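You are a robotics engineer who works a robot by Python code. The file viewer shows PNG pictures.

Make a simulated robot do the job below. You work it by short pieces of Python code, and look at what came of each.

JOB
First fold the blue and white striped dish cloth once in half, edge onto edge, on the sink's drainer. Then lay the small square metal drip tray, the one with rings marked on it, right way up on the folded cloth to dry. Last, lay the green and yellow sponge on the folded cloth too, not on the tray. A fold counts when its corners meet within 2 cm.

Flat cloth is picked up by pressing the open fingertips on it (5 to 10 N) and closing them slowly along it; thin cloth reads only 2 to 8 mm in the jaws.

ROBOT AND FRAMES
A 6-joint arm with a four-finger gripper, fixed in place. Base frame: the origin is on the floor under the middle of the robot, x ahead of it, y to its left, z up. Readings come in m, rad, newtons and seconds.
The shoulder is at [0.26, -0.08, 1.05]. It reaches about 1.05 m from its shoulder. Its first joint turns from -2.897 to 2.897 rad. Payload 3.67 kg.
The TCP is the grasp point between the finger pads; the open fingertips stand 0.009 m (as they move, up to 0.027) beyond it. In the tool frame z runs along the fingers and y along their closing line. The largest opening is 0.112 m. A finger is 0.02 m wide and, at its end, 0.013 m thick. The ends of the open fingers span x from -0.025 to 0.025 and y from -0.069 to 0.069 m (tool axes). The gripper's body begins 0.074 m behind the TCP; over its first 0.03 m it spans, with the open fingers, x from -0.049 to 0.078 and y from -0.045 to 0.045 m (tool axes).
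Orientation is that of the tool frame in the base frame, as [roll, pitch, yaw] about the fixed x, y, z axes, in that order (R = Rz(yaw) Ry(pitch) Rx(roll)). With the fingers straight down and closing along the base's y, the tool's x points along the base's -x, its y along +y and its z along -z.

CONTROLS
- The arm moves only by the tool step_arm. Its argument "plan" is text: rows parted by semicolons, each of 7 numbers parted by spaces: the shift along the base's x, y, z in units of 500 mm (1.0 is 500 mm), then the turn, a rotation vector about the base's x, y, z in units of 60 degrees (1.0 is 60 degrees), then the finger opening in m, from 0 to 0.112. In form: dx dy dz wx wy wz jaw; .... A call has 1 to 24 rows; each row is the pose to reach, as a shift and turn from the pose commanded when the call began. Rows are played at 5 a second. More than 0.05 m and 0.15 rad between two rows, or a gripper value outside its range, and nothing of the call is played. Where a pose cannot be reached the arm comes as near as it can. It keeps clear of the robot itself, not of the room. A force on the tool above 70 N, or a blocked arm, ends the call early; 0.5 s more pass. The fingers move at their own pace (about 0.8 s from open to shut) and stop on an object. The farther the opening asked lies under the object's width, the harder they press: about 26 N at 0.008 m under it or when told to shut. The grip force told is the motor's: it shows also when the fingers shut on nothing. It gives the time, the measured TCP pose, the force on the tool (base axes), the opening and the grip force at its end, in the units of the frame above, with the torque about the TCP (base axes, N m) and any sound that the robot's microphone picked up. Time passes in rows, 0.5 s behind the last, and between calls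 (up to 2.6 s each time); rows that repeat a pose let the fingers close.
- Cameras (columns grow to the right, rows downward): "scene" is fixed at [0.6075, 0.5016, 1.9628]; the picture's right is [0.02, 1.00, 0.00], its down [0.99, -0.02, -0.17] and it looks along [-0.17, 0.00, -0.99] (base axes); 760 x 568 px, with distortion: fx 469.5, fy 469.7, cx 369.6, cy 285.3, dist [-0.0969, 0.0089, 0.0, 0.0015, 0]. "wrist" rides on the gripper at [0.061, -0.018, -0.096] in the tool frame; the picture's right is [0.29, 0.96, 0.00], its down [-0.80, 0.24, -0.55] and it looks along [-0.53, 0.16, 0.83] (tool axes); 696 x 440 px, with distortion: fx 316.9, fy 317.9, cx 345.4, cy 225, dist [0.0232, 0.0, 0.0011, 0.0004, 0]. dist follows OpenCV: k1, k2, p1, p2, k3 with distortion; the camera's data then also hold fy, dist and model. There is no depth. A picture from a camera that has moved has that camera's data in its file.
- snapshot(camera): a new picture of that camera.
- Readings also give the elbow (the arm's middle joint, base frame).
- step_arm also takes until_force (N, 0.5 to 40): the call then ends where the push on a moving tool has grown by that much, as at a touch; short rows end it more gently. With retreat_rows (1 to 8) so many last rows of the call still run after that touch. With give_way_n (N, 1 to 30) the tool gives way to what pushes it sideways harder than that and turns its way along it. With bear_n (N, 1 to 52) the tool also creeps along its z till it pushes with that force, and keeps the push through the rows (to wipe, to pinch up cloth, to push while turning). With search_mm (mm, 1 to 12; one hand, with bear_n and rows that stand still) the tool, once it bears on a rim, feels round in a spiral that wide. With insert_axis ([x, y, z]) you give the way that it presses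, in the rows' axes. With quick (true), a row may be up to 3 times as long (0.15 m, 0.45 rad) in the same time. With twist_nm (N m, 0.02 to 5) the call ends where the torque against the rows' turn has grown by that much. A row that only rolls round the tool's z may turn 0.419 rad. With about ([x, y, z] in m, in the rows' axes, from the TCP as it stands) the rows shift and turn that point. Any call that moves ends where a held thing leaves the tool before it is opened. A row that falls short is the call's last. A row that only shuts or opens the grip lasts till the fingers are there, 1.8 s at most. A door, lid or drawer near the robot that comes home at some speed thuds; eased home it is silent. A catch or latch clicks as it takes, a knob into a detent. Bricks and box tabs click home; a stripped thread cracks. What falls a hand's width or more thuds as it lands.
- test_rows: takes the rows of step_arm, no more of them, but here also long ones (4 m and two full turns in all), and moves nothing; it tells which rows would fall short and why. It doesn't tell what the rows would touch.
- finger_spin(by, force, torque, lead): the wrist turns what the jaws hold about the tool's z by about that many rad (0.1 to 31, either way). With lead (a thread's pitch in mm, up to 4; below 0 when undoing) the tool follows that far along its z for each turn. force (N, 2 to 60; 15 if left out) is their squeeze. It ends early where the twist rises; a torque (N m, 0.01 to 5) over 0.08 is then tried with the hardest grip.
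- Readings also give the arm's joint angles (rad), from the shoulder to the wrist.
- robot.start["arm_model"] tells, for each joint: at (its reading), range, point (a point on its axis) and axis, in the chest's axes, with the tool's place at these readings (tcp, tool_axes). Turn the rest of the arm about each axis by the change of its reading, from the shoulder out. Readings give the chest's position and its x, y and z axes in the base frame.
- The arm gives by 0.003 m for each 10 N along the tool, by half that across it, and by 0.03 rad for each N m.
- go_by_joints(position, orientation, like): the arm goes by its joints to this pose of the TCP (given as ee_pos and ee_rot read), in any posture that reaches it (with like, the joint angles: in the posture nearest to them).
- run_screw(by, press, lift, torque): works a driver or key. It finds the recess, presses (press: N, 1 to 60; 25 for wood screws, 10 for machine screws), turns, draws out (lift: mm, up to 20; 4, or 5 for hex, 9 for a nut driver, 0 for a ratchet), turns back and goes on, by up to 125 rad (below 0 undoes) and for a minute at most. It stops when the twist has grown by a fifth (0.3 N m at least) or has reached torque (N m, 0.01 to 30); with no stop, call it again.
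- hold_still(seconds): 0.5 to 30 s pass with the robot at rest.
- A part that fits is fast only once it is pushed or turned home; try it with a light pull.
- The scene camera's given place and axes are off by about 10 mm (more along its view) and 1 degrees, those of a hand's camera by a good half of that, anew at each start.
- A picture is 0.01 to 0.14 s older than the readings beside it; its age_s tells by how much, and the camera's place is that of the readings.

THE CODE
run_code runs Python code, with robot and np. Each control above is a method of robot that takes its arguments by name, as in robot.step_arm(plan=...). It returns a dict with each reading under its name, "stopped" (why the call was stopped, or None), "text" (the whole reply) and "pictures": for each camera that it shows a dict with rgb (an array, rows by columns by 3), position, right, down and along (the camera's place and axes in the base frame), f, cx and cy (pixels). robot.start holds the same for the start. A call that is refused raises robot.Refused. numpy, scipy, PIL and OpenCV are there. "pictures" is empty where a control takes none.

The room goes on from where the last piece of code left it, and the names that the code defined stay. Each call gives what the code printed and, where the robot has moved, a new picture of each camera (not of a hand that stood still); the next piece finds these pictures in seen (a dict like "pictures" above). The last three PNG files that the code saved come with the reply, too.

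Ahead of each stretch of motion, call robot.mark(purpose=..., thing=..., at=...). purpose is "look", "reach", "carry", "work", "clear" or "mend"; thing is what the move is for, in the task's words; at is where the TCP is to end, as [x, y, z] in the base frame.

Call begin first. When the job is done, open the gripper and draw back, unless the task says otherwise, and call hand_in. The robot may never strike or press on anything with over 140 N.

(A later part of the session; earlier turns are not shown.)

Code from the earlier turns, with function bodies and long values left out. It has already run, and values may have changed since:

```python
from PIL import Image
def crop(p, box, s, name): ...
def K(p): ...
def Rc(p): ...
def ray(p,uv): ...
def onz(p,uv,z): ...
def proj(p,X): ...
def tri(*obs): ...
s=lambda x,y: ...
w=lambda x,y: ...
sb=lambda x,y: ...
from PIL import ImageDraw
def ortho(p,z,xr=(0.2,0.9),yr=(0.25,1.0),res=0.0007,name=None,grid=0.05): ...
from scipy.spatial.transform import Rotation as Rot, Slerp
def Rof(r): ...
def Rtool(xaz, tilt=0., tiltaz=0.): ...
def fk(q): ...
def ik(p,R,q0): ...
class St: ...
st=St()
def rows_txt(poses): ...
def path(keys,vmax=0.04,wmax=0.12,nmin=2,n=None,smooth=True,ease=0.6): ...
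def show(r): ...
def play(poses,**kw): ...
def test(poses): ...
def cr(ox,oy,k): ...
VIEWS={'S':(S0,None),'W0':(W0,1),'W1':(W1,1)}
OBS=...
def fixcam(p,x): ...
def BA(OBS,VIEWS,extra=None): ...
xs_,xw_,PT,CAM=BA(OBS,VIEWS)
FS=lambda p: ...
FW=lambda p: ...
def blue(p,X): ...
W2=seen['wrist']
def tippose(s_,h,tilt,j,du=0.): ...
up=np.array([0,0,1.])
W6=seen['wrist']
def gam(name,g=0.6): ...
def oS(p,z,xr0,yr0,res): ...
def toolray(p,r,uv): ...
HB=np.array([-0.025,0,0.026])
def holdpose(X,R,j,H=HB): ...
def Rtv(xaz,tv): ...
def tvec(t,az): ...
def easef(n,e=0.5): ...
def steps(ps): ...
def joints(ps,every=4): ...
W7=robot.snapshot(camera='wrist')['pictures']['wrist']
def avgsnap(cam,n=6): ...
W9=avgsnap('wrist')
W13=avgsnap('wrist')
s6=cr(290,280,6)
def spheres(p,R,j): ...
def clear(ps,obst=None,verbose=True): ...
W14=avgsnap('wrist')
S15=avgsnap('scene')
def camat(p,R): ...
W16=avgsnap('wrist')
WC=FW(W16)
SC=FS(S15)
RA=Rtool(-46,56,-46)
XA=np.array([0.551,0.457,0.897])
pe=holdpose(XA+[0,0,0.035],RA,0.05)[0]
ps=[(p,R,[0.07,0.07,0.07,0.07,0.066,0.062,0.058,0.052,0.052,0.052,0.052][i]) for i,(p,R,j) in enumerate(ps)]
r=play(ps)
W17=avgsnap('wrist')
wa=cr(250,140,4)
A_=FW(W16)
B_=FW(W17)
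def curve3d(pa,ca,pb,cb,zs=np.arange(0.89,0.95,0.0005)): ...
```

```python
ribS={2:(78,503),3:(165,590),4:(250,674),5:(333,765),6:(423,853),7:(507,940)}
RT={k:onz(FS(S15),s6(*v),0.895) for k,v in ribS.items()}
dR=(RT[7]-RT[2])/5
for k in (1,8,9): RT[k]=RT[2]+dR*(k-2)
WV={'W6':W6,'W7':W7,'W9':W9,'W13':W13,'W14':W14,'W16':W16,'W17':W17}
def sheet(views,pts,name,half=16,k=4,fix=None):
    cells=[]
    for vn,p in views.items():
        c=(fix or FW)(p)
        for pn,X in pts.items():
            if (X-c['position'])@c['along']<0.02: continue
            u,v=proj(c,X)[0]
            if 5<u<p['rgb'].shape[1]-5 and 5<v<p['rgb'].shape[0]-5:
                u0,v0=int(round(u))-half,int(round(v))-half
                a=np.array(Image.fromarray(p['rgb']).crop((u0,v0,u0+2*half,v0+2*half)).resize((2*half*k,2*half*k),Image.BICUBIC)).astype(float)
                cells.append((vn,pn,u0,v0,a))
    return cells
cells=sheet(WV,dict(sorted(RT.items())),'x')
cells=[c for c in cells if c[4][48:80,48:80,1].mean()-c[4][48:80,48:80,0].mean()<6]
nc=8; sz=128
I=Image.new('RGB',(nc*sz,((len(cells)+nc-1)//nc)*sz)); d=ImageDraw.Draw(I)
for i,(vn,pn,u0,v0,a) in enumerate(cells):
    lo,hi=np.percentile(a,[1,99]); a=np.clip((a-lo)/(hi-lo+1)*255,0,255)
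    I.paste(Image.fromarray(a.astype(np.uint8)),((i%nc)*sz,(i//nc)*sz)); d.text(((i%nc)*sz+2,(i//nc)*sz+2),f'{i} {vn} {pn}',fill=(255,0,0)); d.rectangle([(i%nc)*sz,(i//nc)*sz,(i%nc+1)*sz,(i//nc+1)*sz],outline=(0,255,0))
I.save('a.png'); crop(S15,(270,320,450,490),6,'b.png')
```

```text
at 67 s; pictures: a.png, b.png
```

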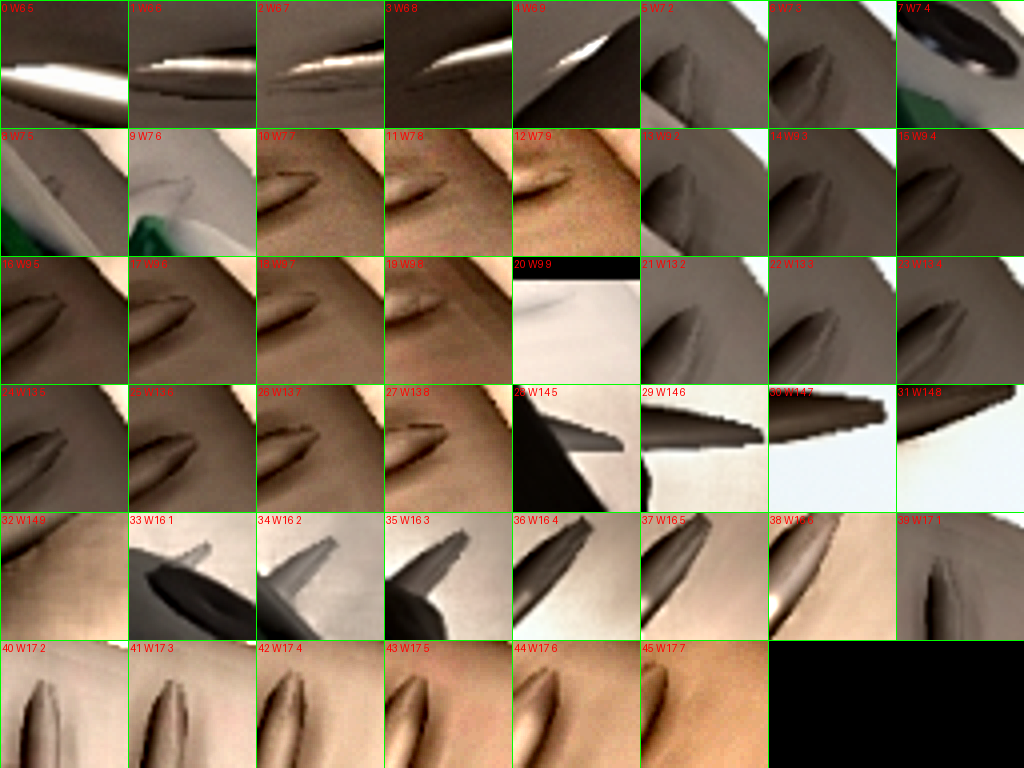

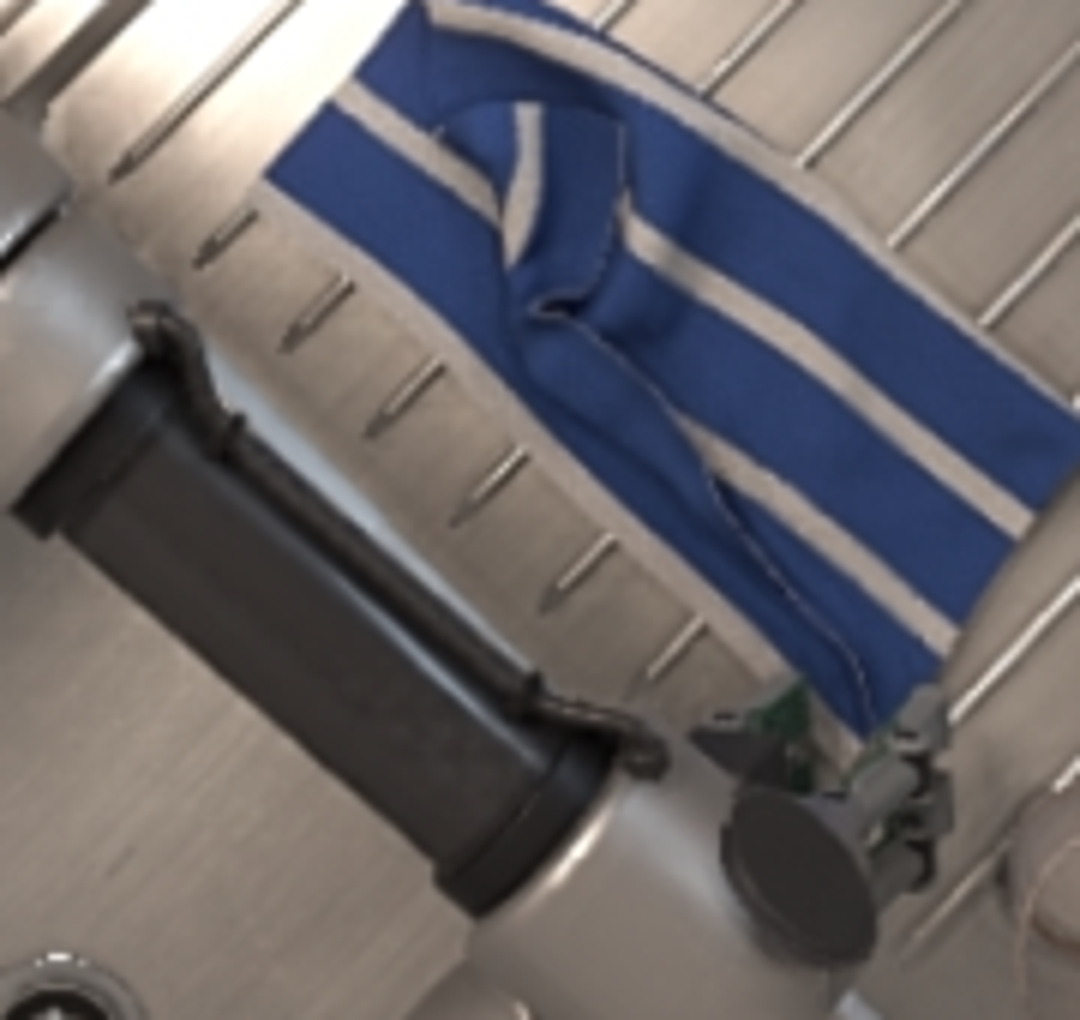

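```python
picks={1:(131,74),5:(683,44),6:(828,47),9:(191,178),10:(319,177),11:(447,177),13:(690,166),14:(828,173),15:(960,168),16:(66,299),17:(194,301),18:(319,299),
21:(699,306),22:(834,311),23:(965,304),24:(66,435),25:(195,437),26:(320,433),27:(447,430),28:(624,446),29:(764,436),30:(886,409),31:(1015,389),
33:(209,545),34:(337,539),35:(467,533),36:(588,520),37:(706,517),39:(941,559),40:(46,680),41:(174,680),42:(296,670),43:(422,674),44:(555,671)}
for i,(x,y) in picks.items():
    vn,pn,u0,v0,_=cells[i]; uv=cr(u0,v0,4)(x-(i%8)*128,y-(i//8)*128)
    OBS.setdefault('t%d'%pn,{})[vn]=uv; VIEWS[vn]=(WV[vn],1)
c6=cr(270,320,6)
for k,v in {1:(111,182),2:(196,267),3:(282,352),4:(367,438),5:(452,524),6:(540,610),7:(626,696)}.items(): OBS['t%d'%k]['S']=c6(*v)
OBS['At']={'W16':wa(318,625),'W17':wa(165,570),'S':s6(502,362)}
OBS['Ar']={'W16':wa(538,646),'W17':wa(459,452),'S':s6(396,342)}
VIEWS['W2']=(W2,1); OBS['B']['W2']=(313,397.5); OBS['r4']['W2']=(669,327); OBS['s1b']['W2']=(252,383); OBS['s3b']['W2']=(77,352)
OBS={k:v for k,v in OBS.items() if len(v)>1}
xs_old,xw_old=xs_.copy(),xw_.copy()
xs_,xw_,PT,CAM=BA(OBS,VIEWS)
for n,X in PT.items(): print(n,X,{v:np.round(proj(CAM[v],X)[0]-uv,1).tolist() for v,uv in OBS[n].items()})
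```

```text
cost 23.85378103837673 scene [-0.0028 -0.0022  0.0086] [-0.1196 -1.385  -0.3436] wrist [-0.0047 -0.0008  0.0055] [ 0.3541  0.0101 -0.7091]
A [0.3535 0.4851 0.8941] {'S': [-0.1, 0.0], 'W0': [0.0, 0.0]}
B [0.5358 0.7266 0.8966] {'S': [-0.3, -0.4], 'W0': [0.3, 1.0], 'W1': [-1.0, 0.2], 'W2': [0.3, -0.3]}
s1a [0.3912 0.4597 0.8955] {'S': [0.1, -0.0], 'W0': [-0.0, -0.0]}
s2a [0.4305 0.4286 0.8957] {'S': [0.2, -0.0], 'W0': [-0.1, -0.0]}
s3a [0.4687 0.393  0.8965] {'S': [-0.1, -0.0], 'W0': [0.1, 0.0]}
s4a [0.5102 0.3659 0.8957] {'S': [0.0, 0.0], 'W0': [-0.0, -0.0]}
s5a [0.5544 0.3382 0.8947] {'S': [-0.3, -0.0], 'W0': [0.2, 0.0]}
s1b [0.5678 0.6981 0.8963] {'S': [0.3, -0.5], 'W0': [0.4, -0.1], 'W1': [0.5, -0.1], 'W2': [-0.7, -0.0]}
s2b [0.6069 0.6647 0.8967] {'S': [0.0, -0.0], 'W0': [-0.0, -0.0]}
s3b [0.6476 0.6345 0.8966] {'S': [-0.0, 0.1], 'W0': [-0.4, 0.3], 'W2': [0.1, 0.0]}
s4b [0.6875 0.6042 0.8955] {'S': [0.3, -0.2], 'W0': [0.2, -0.2], 'W1': [-0.2, -0.1]}
s5b [0.7324 0.5763 0.8933] {'S': [0.3, -0.0], 'W0': [0.3, -0.0], 'W1': [-0.1, -0.2]}
r1 [0.2254 0.6346 0.8922] {'S': [0.6, 0.5], 'W0': [-0.1, -0.1], 'W1': [0.1, -0.0]}
r2 [0.2567 0.6659 0.8922] {'S': [-0.0, -0.1], 'W0': [-0.3, -0.1], 'W1': [0.1, 0.2]}
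r3 [0.2889 0.6976 0.8929] {'S': [-0.6, 0.2], 'W0': [0.0, -0.1], 'W1': [0.1, 0.2]}
r4 [0.3193 0.7309 0.8901] {'S': [-0.0, -0.4], 'W1': [0.1, -0.2], 'W2': [-0.1, 0.1]}
cupb [0.4474 0.7577 0.9018] {'S': [-0.2, -0.0], 'W0': [0.0, -0.1], 'W1': [-0.0, 0.1]}
cupt [0.4517 0.7602 1.0268] {'S': [0.0, 2.1], 'W0': [-1.5, -1.5], 'W1': [0.7, 0.9]}
t6 [0.727  0.4507 0.8919] {'W6': [-0.0, 0.0], 'W7': [0.4, 0.5], 'W9': [0.0, 0.1], 'W13': [0.5, 0.1], 'W14': [-0.1, -0.3], 'W17': [-0.6, -0.2], 'S': [-0.3, 0.1]}
t2 [0.6006 0.3232 0.8915] {'W7': [0.8, -0.1], 'W9': [-0.1, 0.2], 'W13': [-0.1, 0.1], 'W16': [-0.1, -0.3], 'W17': [-0.3, 0.0], 'S': [0.2, -0.1]}
t3 [0.6323 0.3552 0.8918] {'W7': [-0.5, -0.1], 'W9': [0.1, 0.0], 'W13': [0.2, -0.2], 'W16': [-0.1, 0.1], 'W17': [0.4, 0.0], 'S': [-0.2, -0.0]}
t7 [0.7585 0.4821 0.8915] {'W7': [-0.7, -0.2], 'W9': [0.3, 0.2], 'W13': [-0.4, 0.0], 'W14': [0.1, 0.2], 'S': [-0.3, 0.3]}
t8 [0.7898 0.5137 0.8919] {'W7': [0.1, -0.0], 'W13': [0.6, 0.2], 'W14': [-0.2, -0.2]}
t4 [0.6639 0.3872 0.8922] {'W9': [0.1, -0.2], 'W13': [-0.4, -0.2], 'W16': [0.2, 0.2], 'W17': [0.0, 0.1], 'S': [-0.2, -0.1]}
t5 [0.6954 0.4188 0.8921] {'W9': [-0.5, -0.1], 'W13': [0.1, -0.4], 'W14': [0.1, 0.2], 'W16': [0.3, 0.2], 'W17': [-0.1, 0.4], 'S': [-0.1, -0.0]}
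t1 [0.5684 0.2908 0.8905] {'W16': [-0.1, -0.3], 'W17': [0.3, -0.0], 'S': [0.4, -0.2]}
At [0.5493 0.4839 0.914 ] {'W16': [-0.0, 0.0], 'W17': [0.1, 0.0], 'S': [0.2, 0.2]}
Ar [0.5417 0.4443 0.9151] {'W16': [-0.2, -0.0], 'W17': [0.1, -0.0], 'S': [-0.1, 0.2]}
at 67 s; pictures: none, as the robot has not moved
```

```python
a0=np.array([np.cos(np.radians(-46)),np.sin(np.radians(-46)),0]); lA=np.array([-a0[1],a0[0],0])
RA=Rot.from_rotvec(-0.06*a0).as_matrix()@Rtool(-46,49,-46)
print(RA[:,1], lA)
XA=np.array([0.5567,0.458,0.899])
robot.mark(purpose='mend',thing='near corner of the dish cloth',at=[float(v) for v in holdpose(XA,RA,0)[0]])
Xs=st.p+st.R@HB; sl=Slerp([0,1],Rot.from_matrix([st.R,RA]))
ps=[]
for k,z in [(0.25,0.930),(0.6,0.926),(0.9,0.921),(1,0.916),(1,0.911),(1,0.906),(1,0.902),(1,0.899),(1,0.896),(1,0.893)]:
    X=Xs+(XA-Xs)*k; X[2]=z; ps.append(holdpose(X,sl(k).as_matrix(),0.052))
r=play(ps,until_force=2.0)
print('hold corner',np.array(r['ee_pos'])+Rof(r)@HB, Rof(r)[2,1])
W18=avgsnap('wrist'); crop(W18,(250,130,450,340),5,'a.png'); gam('a.png',0.55)
S18=avgsnap('scene'); crop(S18,(290,280,470,450),6,'b.png'); gam('b.png',0.75)
```

```text
[-0.718  -0.6934  0.06  ] [0.7193 0.6947 0.    ]
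t 69.2 pos [0.5573, 0.4629, 0.9351] rot [3.054, -0.855, -0.738] F [-0.2, -0.5, 1.6] T [0.0, -0.02, 0.01] gap 0.0522 grip 0.3 stopped stopped in row 10: the force on the tool changed by as much as was asked; the commanded pose now lies on the row's line, as far along as the tool got
    joint angles: [-1.393, 0.911, 0.0, 1.377, -0.635, 1.496, -0.705] | joints allow a turn about the tool's z of: [3.665, -2.269] | stopped in row 10: the force on the tool changed by as much as was asked; the commanded pose now lies on the row's line, as far along as the tool got
hold corner [0.5581 0.4591 0.8992] 0.057406446605333006
at 69 s; pictures: scene, wrist, a.png, b.png
```

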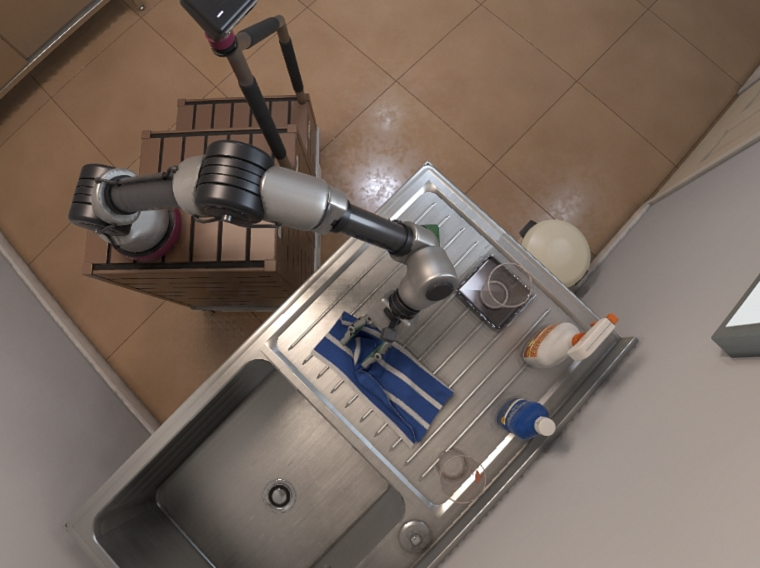

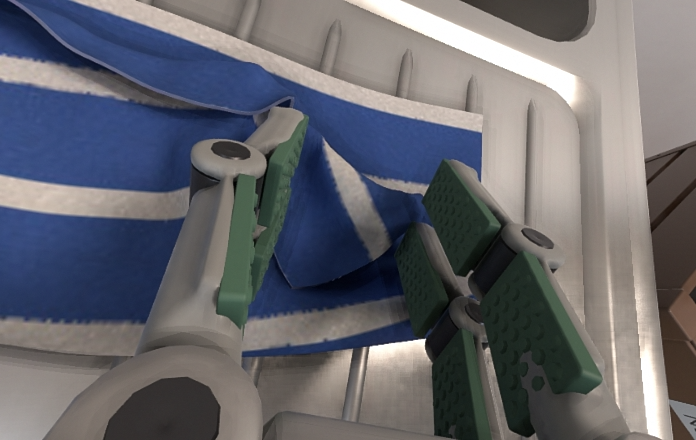

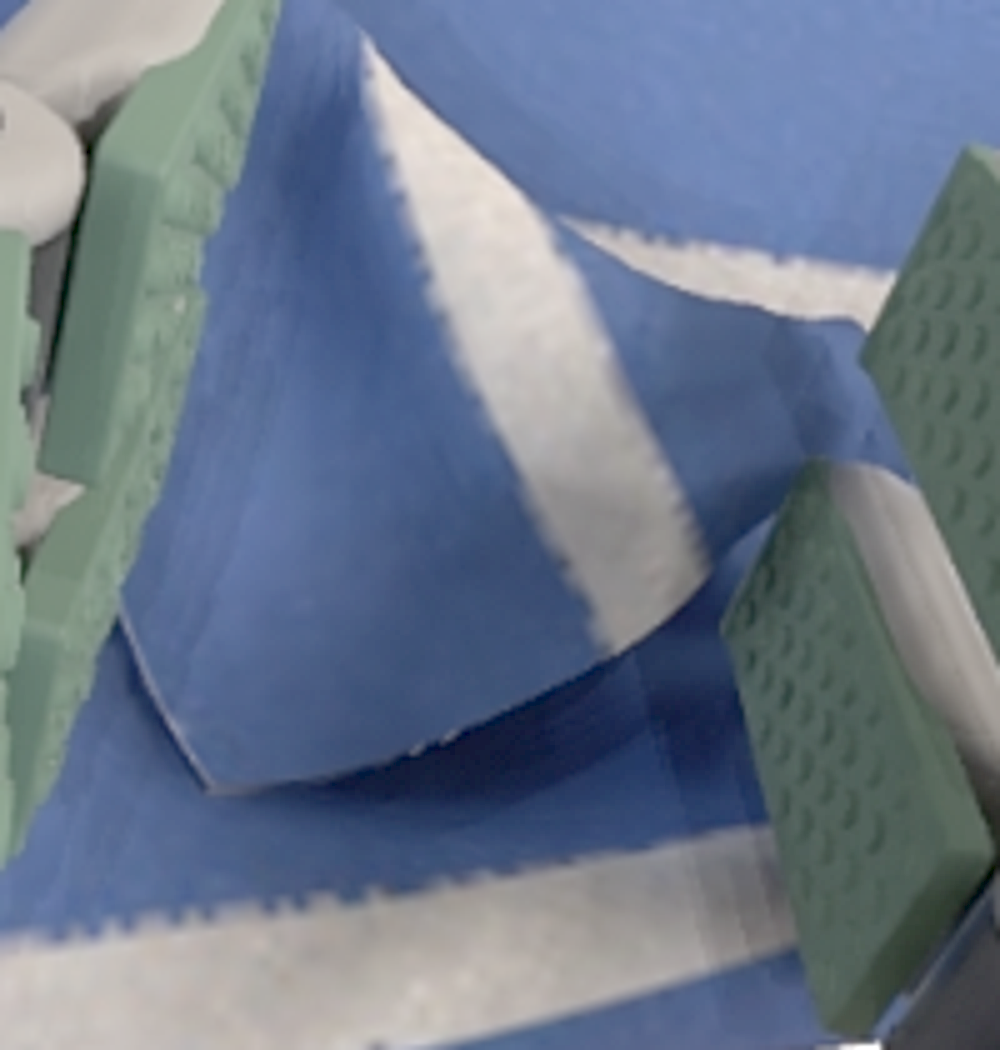

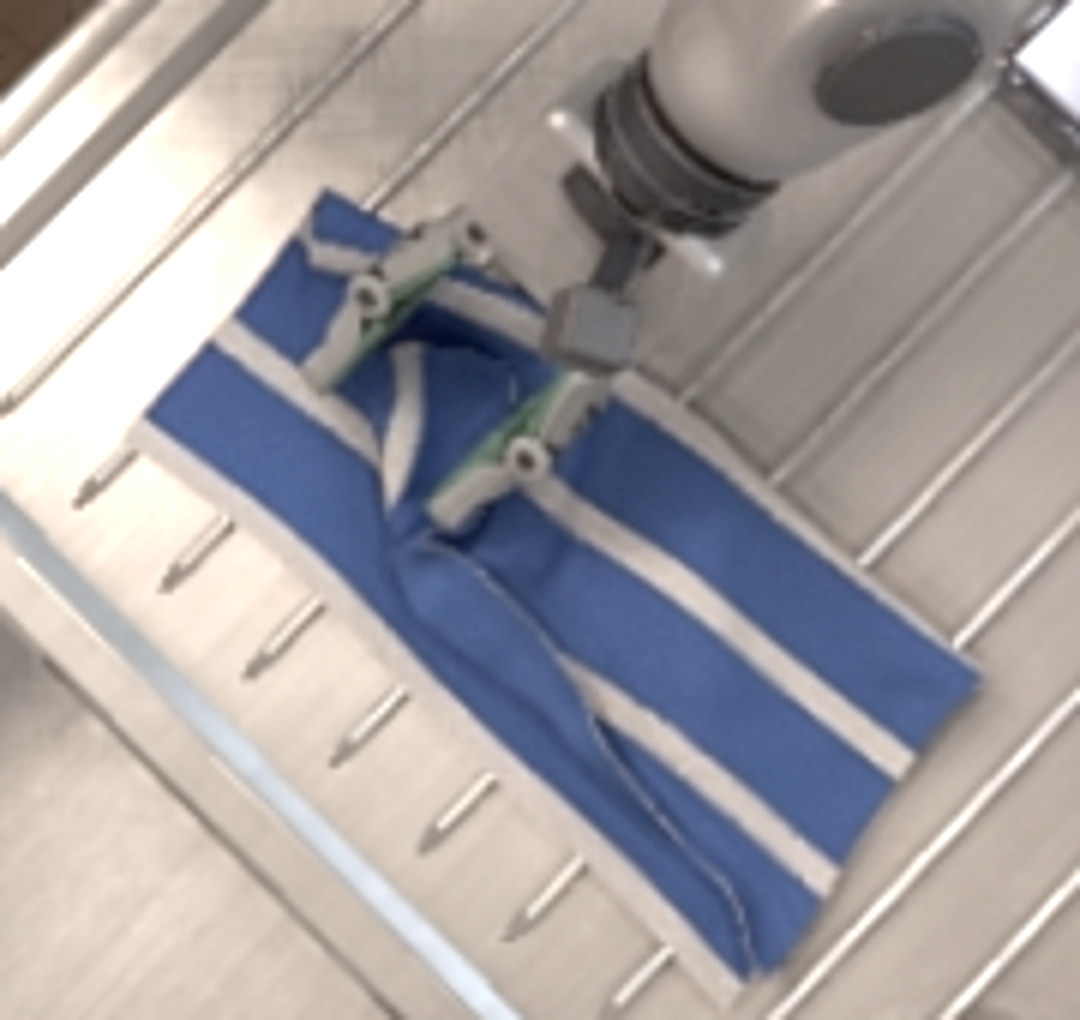

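```python
p0=st.p.copy(); yl=-st.R[:,1]
r=play([(p0+yl*(0.052-j)/2,st.R,j) for j in (0.047,0.042,0.037,0.032,0.028,0.028)])
W19=avgsnap('wrist'); crop(W19,(250,130,450,340),5,'a.png'); gam('a.png',0.55)
S19=avgsnap('scene'); crop(S19,(290,280,470,450),6,'b.png'); gam('b.png',0.75)
```

```text
t 70.5 pos [0.5674, 0.4717, 0.9351] rot [3.049, -0.852, -0.732] F [1.0, -0.6, 2.4] T [0.0, -0.02, 0.02] gap 0.0271 grip 0.1 stopped None
    joint angles: [-1.381, 0.935, 0.0, 1.325, -0.635, 1.511, -0.733] | joints allow a turn about the tool's z of: [3.665, -2.269]
at 71 s; pictures: scene, wrist, a.png, b.png
```

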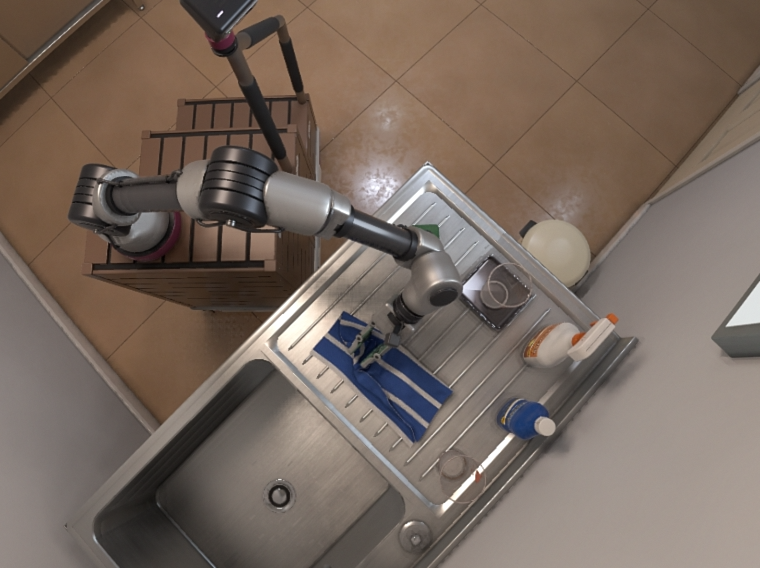

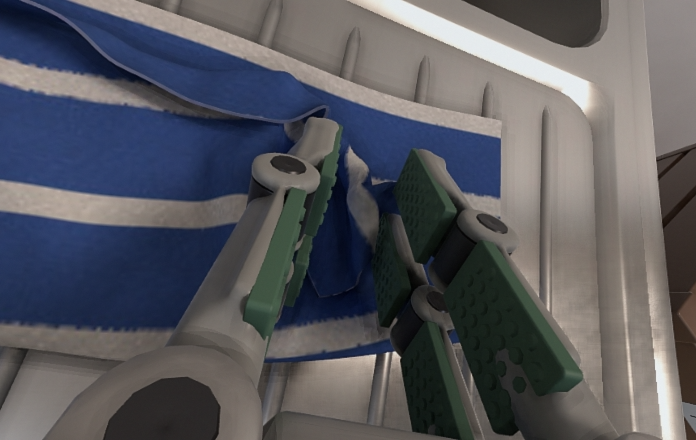

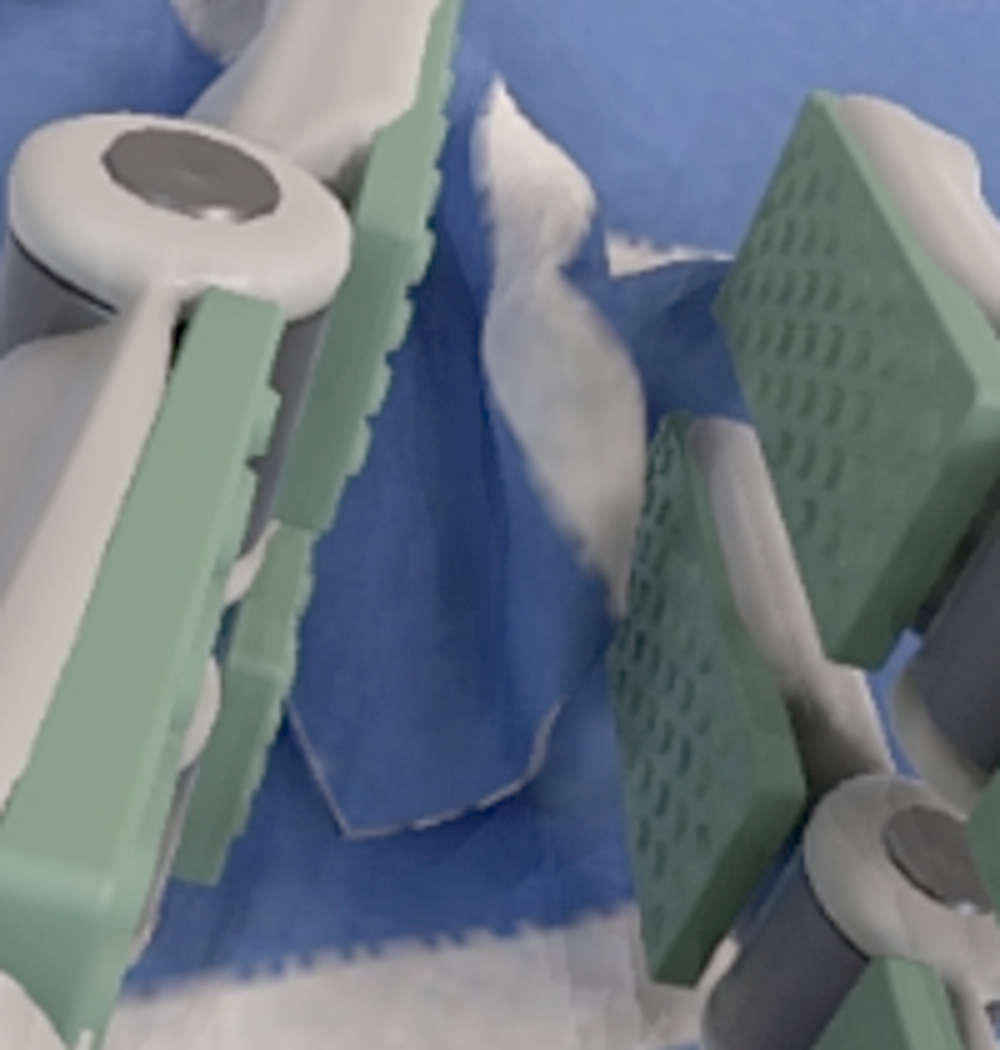

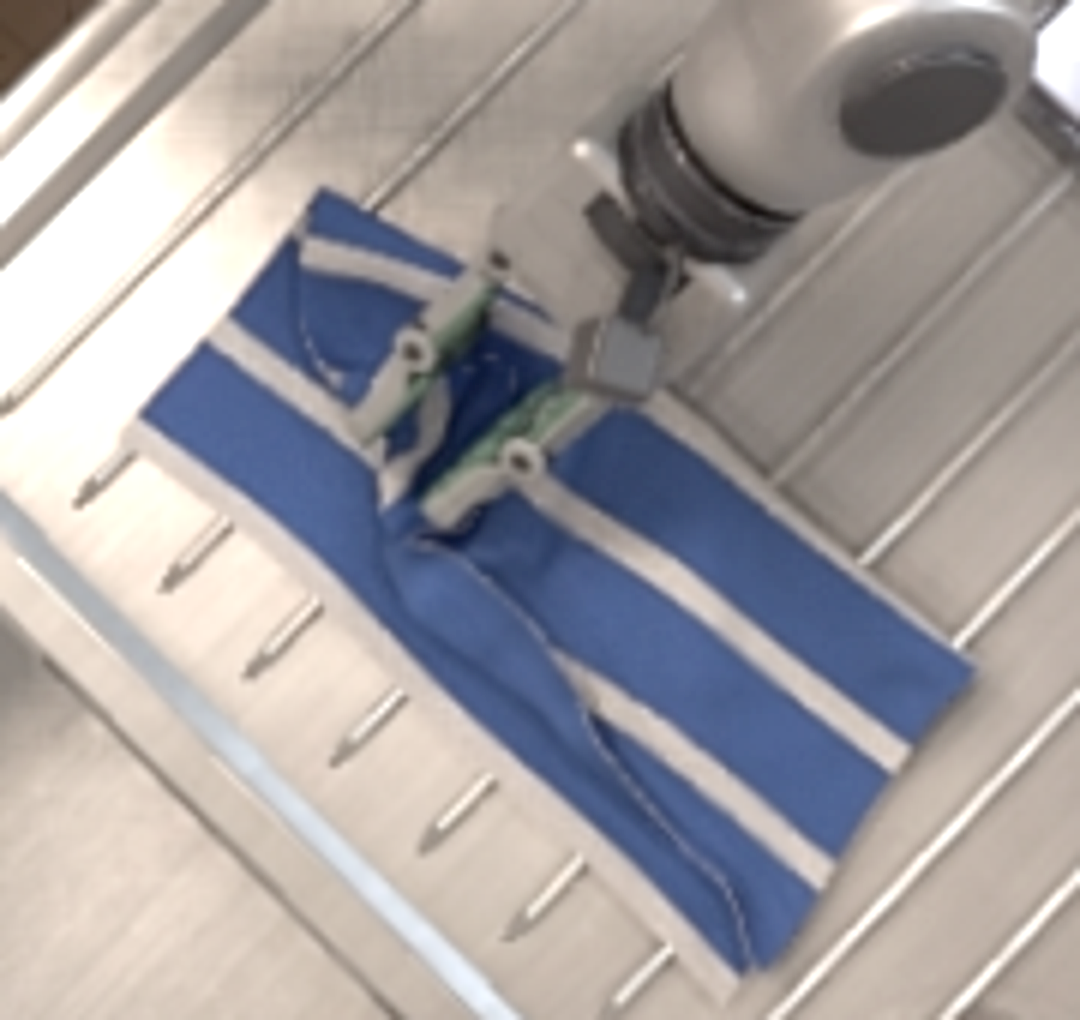

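```python
p0=st.p.copy(); yl=-st.R[:,1]
r=play([(p0+yl*(0.028-max(j,0.005))/2+up*0.001*min(1,i/2),st.R,j) for i,j in enumerate((0.023,0.018,0.013,0.008,0.003,0.0,0.0))])
X0=st.p+st.R@HB; R0=st.R.copy()
Dn=onz(FS(S19),s6(124,433),0.895); Cn=onz(FS(S19),s6(727,1007),0.895); Fl=onz(FS(S19),s6(322,186),0.903)
un=(Cn-Dn)/np.linalg.norm(Cn-Dn); vn=np.array([un[1],-un[0],0]); print(Dn,Cn,np.linalg.norm(Cn-Dn),un,vn,'hold u,s',(X0-Dn)@un,(X0-Dn)@vn,'Fl',(Fl-Dn)@un,(Fl-Dn)@vn)
def US(u_,s_,h): return Dn+un*u_+vn*s_+up*h
robot.mark(purpose='work',thing='near corner of the dish cloth',at=[float(v) for v in US(0.02,-0.04,0.05)])
Rm=Rtool(-55,30,-50)
ps=path([holdpose(X0+up*0.03-vn*0.004,Rtool(-48,44,-47),0),holdpose(US(0.078,-0.125,0.078),Rm,0)],vmax=0.015,wmax=0.08)
print(len(ps),steps(ps)); clear(ps)
r=play(ps)
W20=avgsnap('wrist'); crop(W20,(0,0,696,440),1,'a.png'); gam('a.png',0.55)
S20=avgsnap('scene'); crop(S20,(290,280,470,450),6,'b.png'); gam('b.png',0.75)
```

```text
t 77.1 pos [0.5745, 0.4791, 0.935] rot [3.04, -0.849, -0.73] F [0.0, -0.6, 0.5] T [-0.01, -0.03, -0.01] gap 0.0027 grip 3.8 stopped None
    mean force: [0.0, -0.35, 0.24] | joint angles: [-1.37, 0.962, 0.0, 1.271, -0.639, 1.532, -0.757] | joints allow a turn about the tool's z of: [3.665, -2.094]
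[0.5733 0.3412 0.895 ] [0.7832 0.563  0.895 ] 0.3053555751263018 [0.6873 0.7264 0.    ] [ 0.7264 -0.6873  0.    ] hold u,s 0.0985157178505206 -0.091095496476154 Fl -0.008416392305718211 -0.1181511548509312
8 (np.float64(0.01310452071339326), 0.06526994199359863)
{'cup2': (0.209, 0), 'cup': (0.05, 0), 'blue': (0.205, 0), 'spray': (0.147, 0)}
t 79.2 pos [0.5407, 0.475, 1.0097] rot [-3.092, -0.52, -0.975] F [0.0, -0.6, 0.7] T [-0.02, 0.06, 0.03] gap 0.0027 grip 3.5 stopped None
    joint angles: [-1.358, 0.726, 0.0, 1.354, -0.408, 1.412, -0.682] | joints allow a turn about the tool's z of: [3.665, -2.269]
at 79 s; pictures: scene, wrist, a.png, b.png
```

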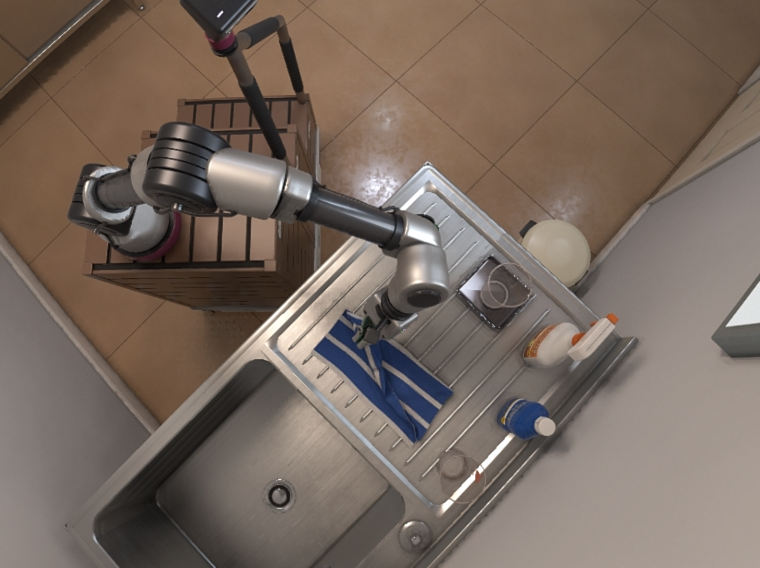

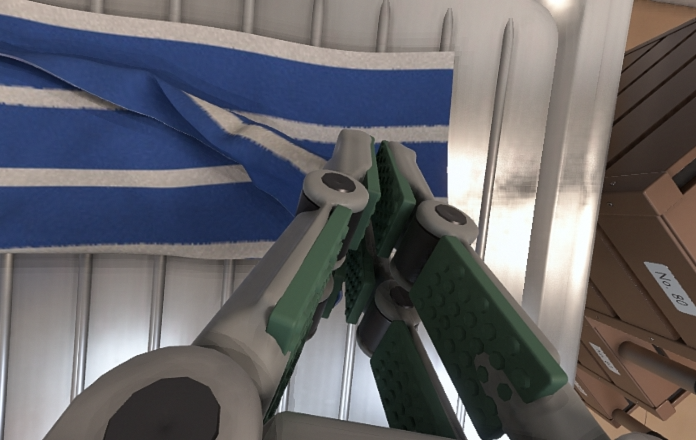

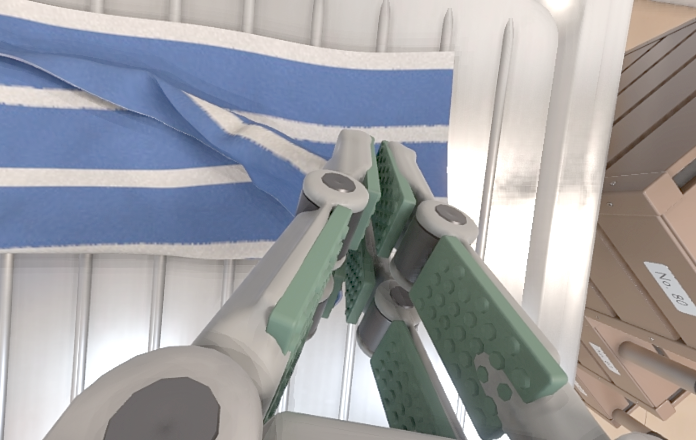

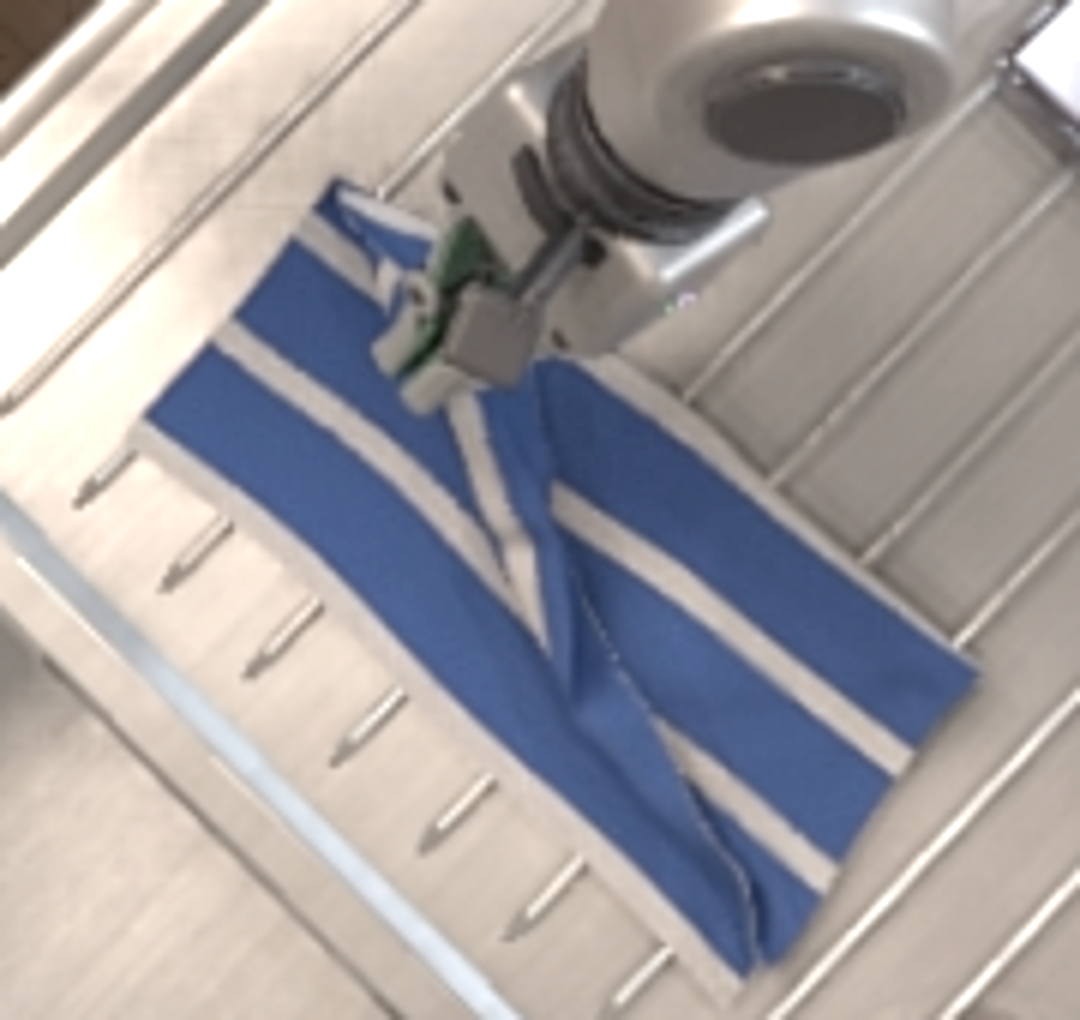

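```python
ps=path([holdpose(US(0.072,-0.125,0.058),Rtool(-60,20,-55),0),holdpose(US(0.064,-0.112,0.048),Rtool(-66,8,-60),0)],vmax=0.008,wmax=0.07)
print(len(ps),steps(ps)); clear(ps)
r=play(ps)
W21=avgsnap('wrist'); crop(W21,(0,0,696,440),1,'a.png'); gam('a.png',0.55)
S21=avgsnap('scene'); crop(S21,(290,280,470,450),6,'b.png'); gam('b.png',0.75)
```

```text
9 (np.float64(0.0066123263339411785), 0.061613141983089675)
{'cup2': (0.237, 5), 'cup': (0.161, 0), 'blue': (0.242, 1), 'spray': (0.193, 0)}
t 81.5 pos [0.5439, 0.4437, 0.9726] rot [-3.125, -0.141, -1.152] F [0.1, -0.2, 0.0] T [0.02, -0.02, 0.03] gap 0.0027 grip 3.5 stopped None
    joint angles: [-1.234, 0.592, 0.0, 1.578, -0.126, 1.066, -0.691] | joints allow a turn about the tool's z of: [3.665, -2.269]
at 82 s; pictures: scene, wrist, a.png, b.png
```

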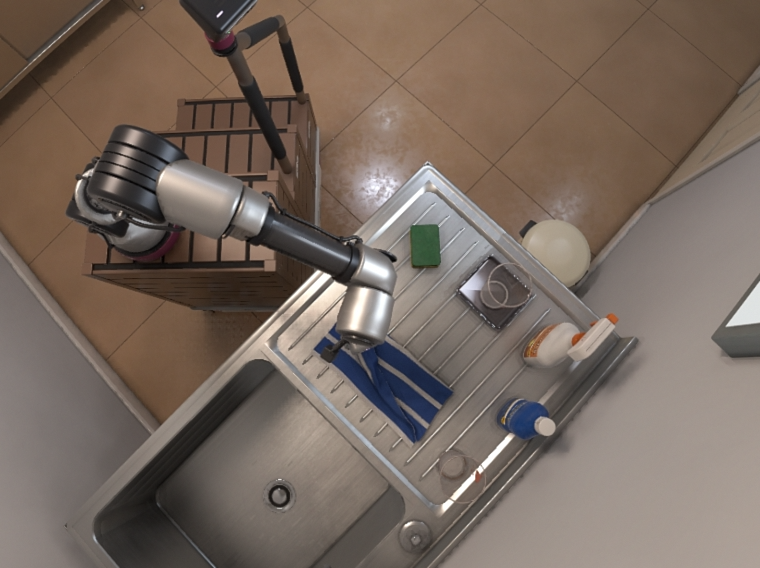

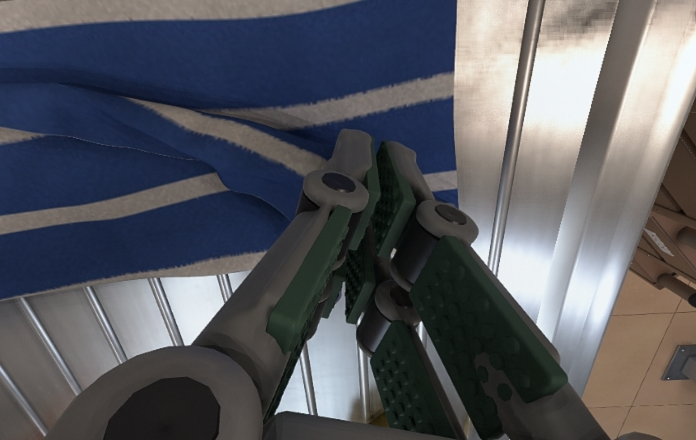

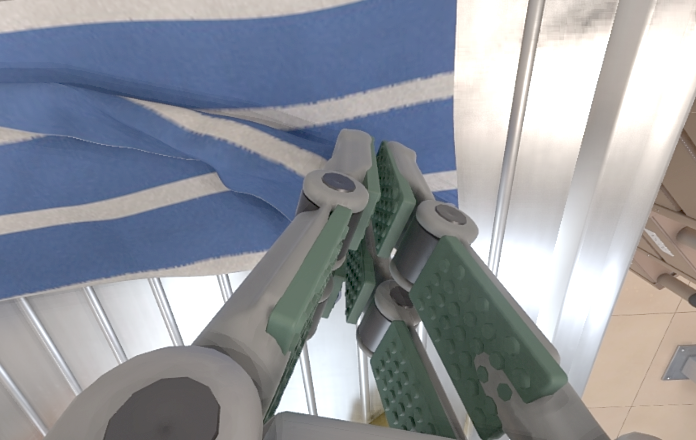

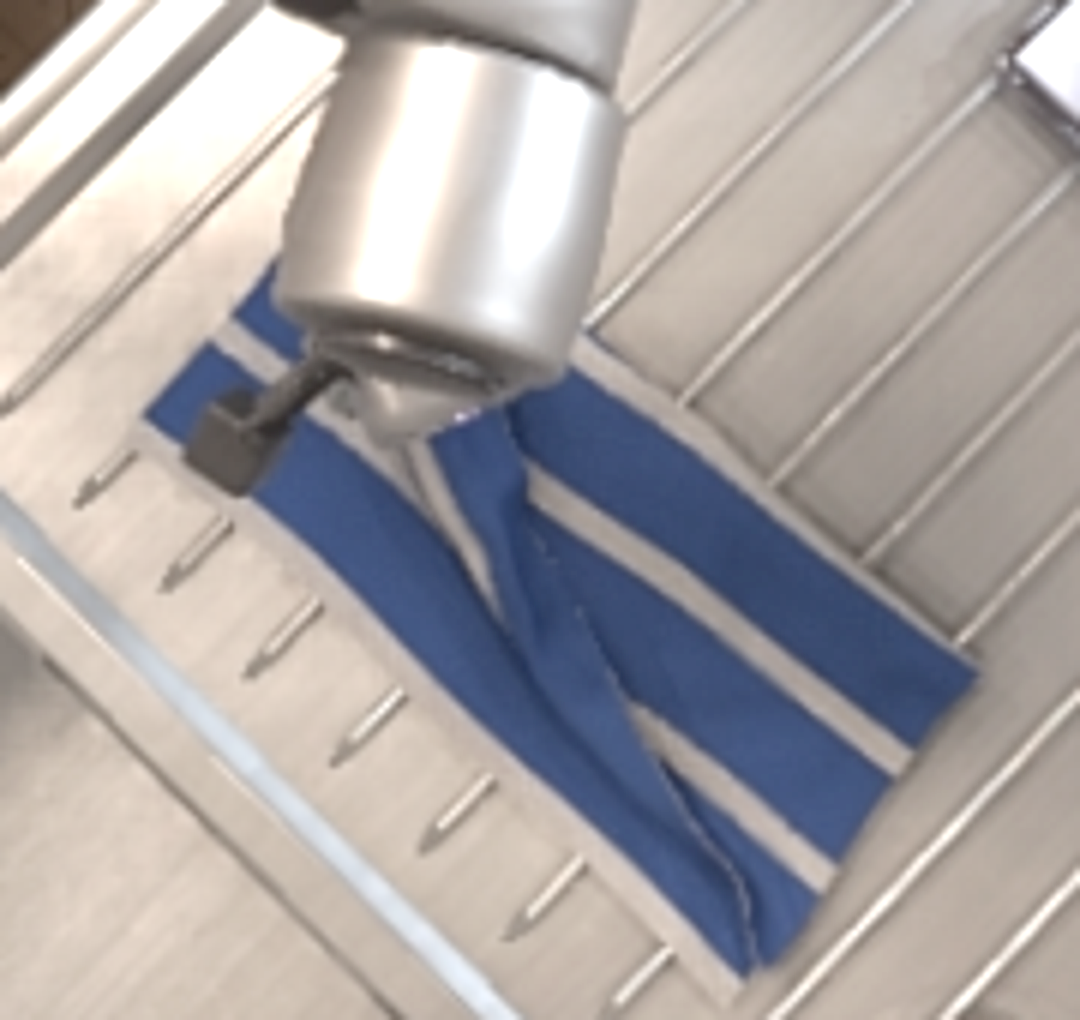

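```python
ps=path([holdpose(US(0.054,-0.09,0.042),Rtv(-72,tvec(10,105)),0),holdpose(US(0.042,-0.060,0.028),Rtool(-78,25,101),0)],vmax=0.009,wmax=0.07)
print(len(ps),steps(ps)); clear(ps); joints(ps,20); print(ps[-1][0]+ps[-1][1]@[0.025,0,0.026])
r=play(ps)
W22=avgsnap('wrist'); crop(W22,(0,0,696,440),1,'a.png'); gam('a.png',0.55)
S22=avgsnap('scene'); crop(S22,(290,280,470,450),6,'b.png'); gam('b.png',0.75)
```

```text
13 (np.float64(0.007868931541305956), 0.06164081002282343)
{'cup2': (0.239, 0), 'cup': (0.234, 0), 'blue': (0.278, 0), 'spray': (0.277, 0)}
0 [0.5449 0.4428 0.9714] [-1.22  0.59  0.    1.58 -0.1   1.04 -0.71] 0.0 wrist [0.531 0.466 1.206]
12 [0.5655 0.38   0.936 ] [-0.95  0.44  0.    1.92  0.61  0.56 -1.32] 0.0 wrist [0.585 0.282 1.15 ]
[0.5681 0.3686 0.9019]
t 84.6 pos [0.566, 0.3799, 0.9363] rot [-3.135, 0.439, -1.364] F [0.3, 0.2, -0.4] T [-0.03, -0.02, -0.01] gap 0.0027 grip 3.4 stopped None
    joint angles: [-0.955, 0.435, 0.0, 1.922, 0.618, 0.559, -1.316] | joints allow a turn about the tool's z of: [4.189, -1.571]
at 85 s; pictures: scene, wrist, a.png, b.png
```

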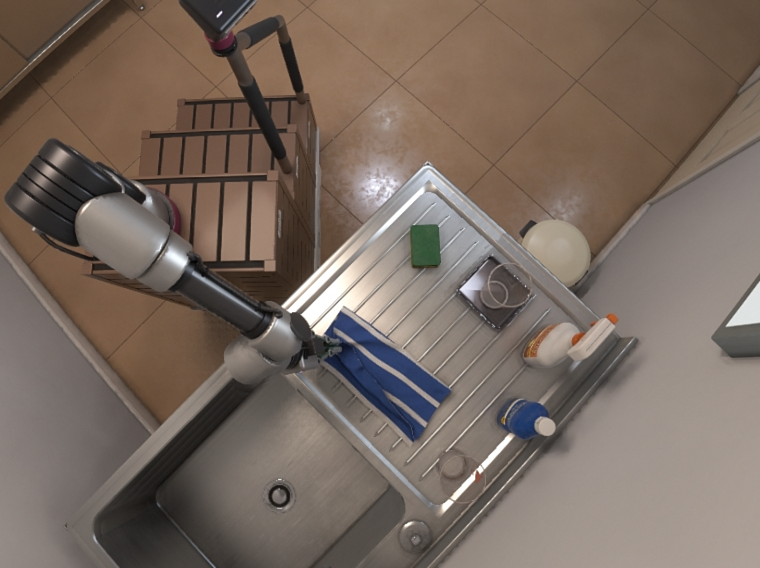

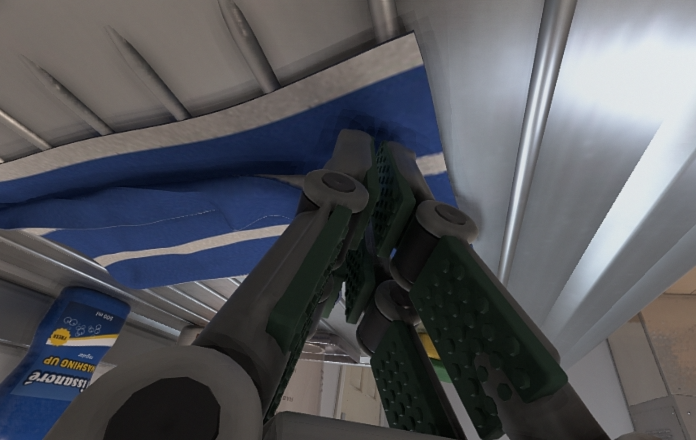

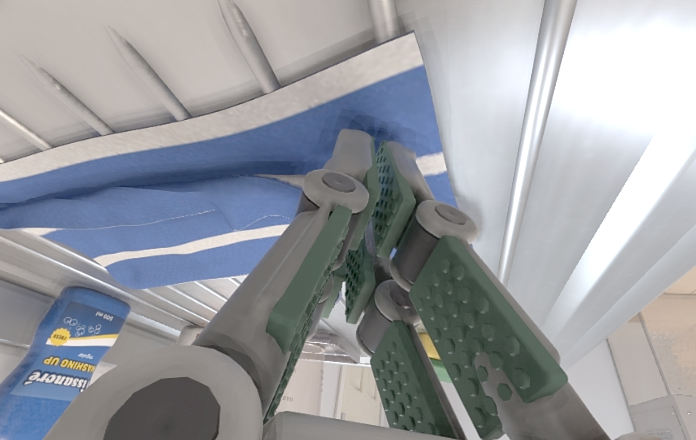

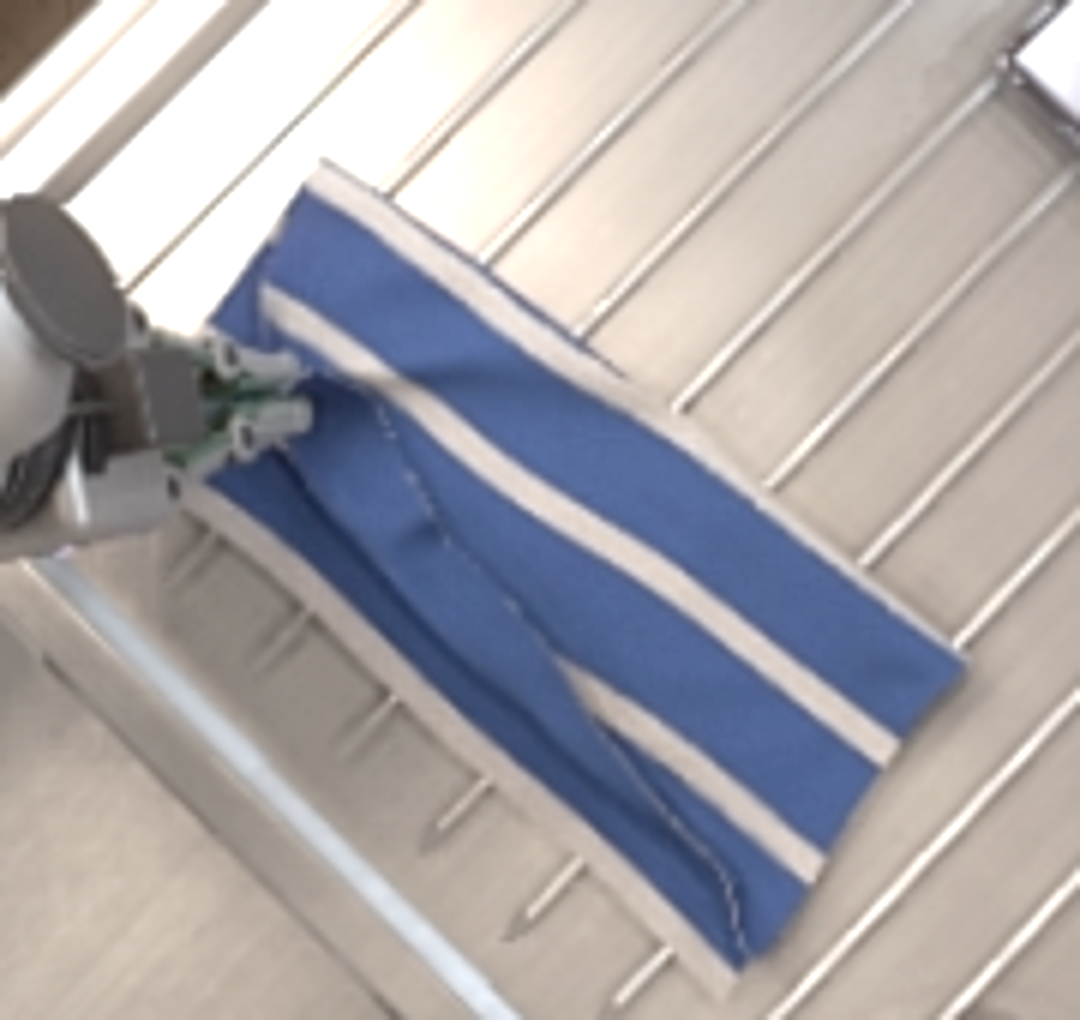

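```python
crop(W22,(180,120,480,380),3,'a.png'); gam('a.png',0.45)
crop(S22,(310,315,380,385),14,'b.png'); gam('b.png',0.6)
crop(W20,(200,120,440,340),4,'c.png'); gam('c.png',0.5)
print('D',onz(FW(W22),(414,33),0.896),'Fl',onz(FS(S22),s6(323,158),0.905),'C',onz(FS(S22),s6(718,1003),0.895))
```

```text
D [0.578  0.3356 0.896 ] Fl [0.4714 0.4168 0.905 ] C [0.7817 0.5598 0.895 ]
at 85 s; pictures: a.png, b.png, c.png
```

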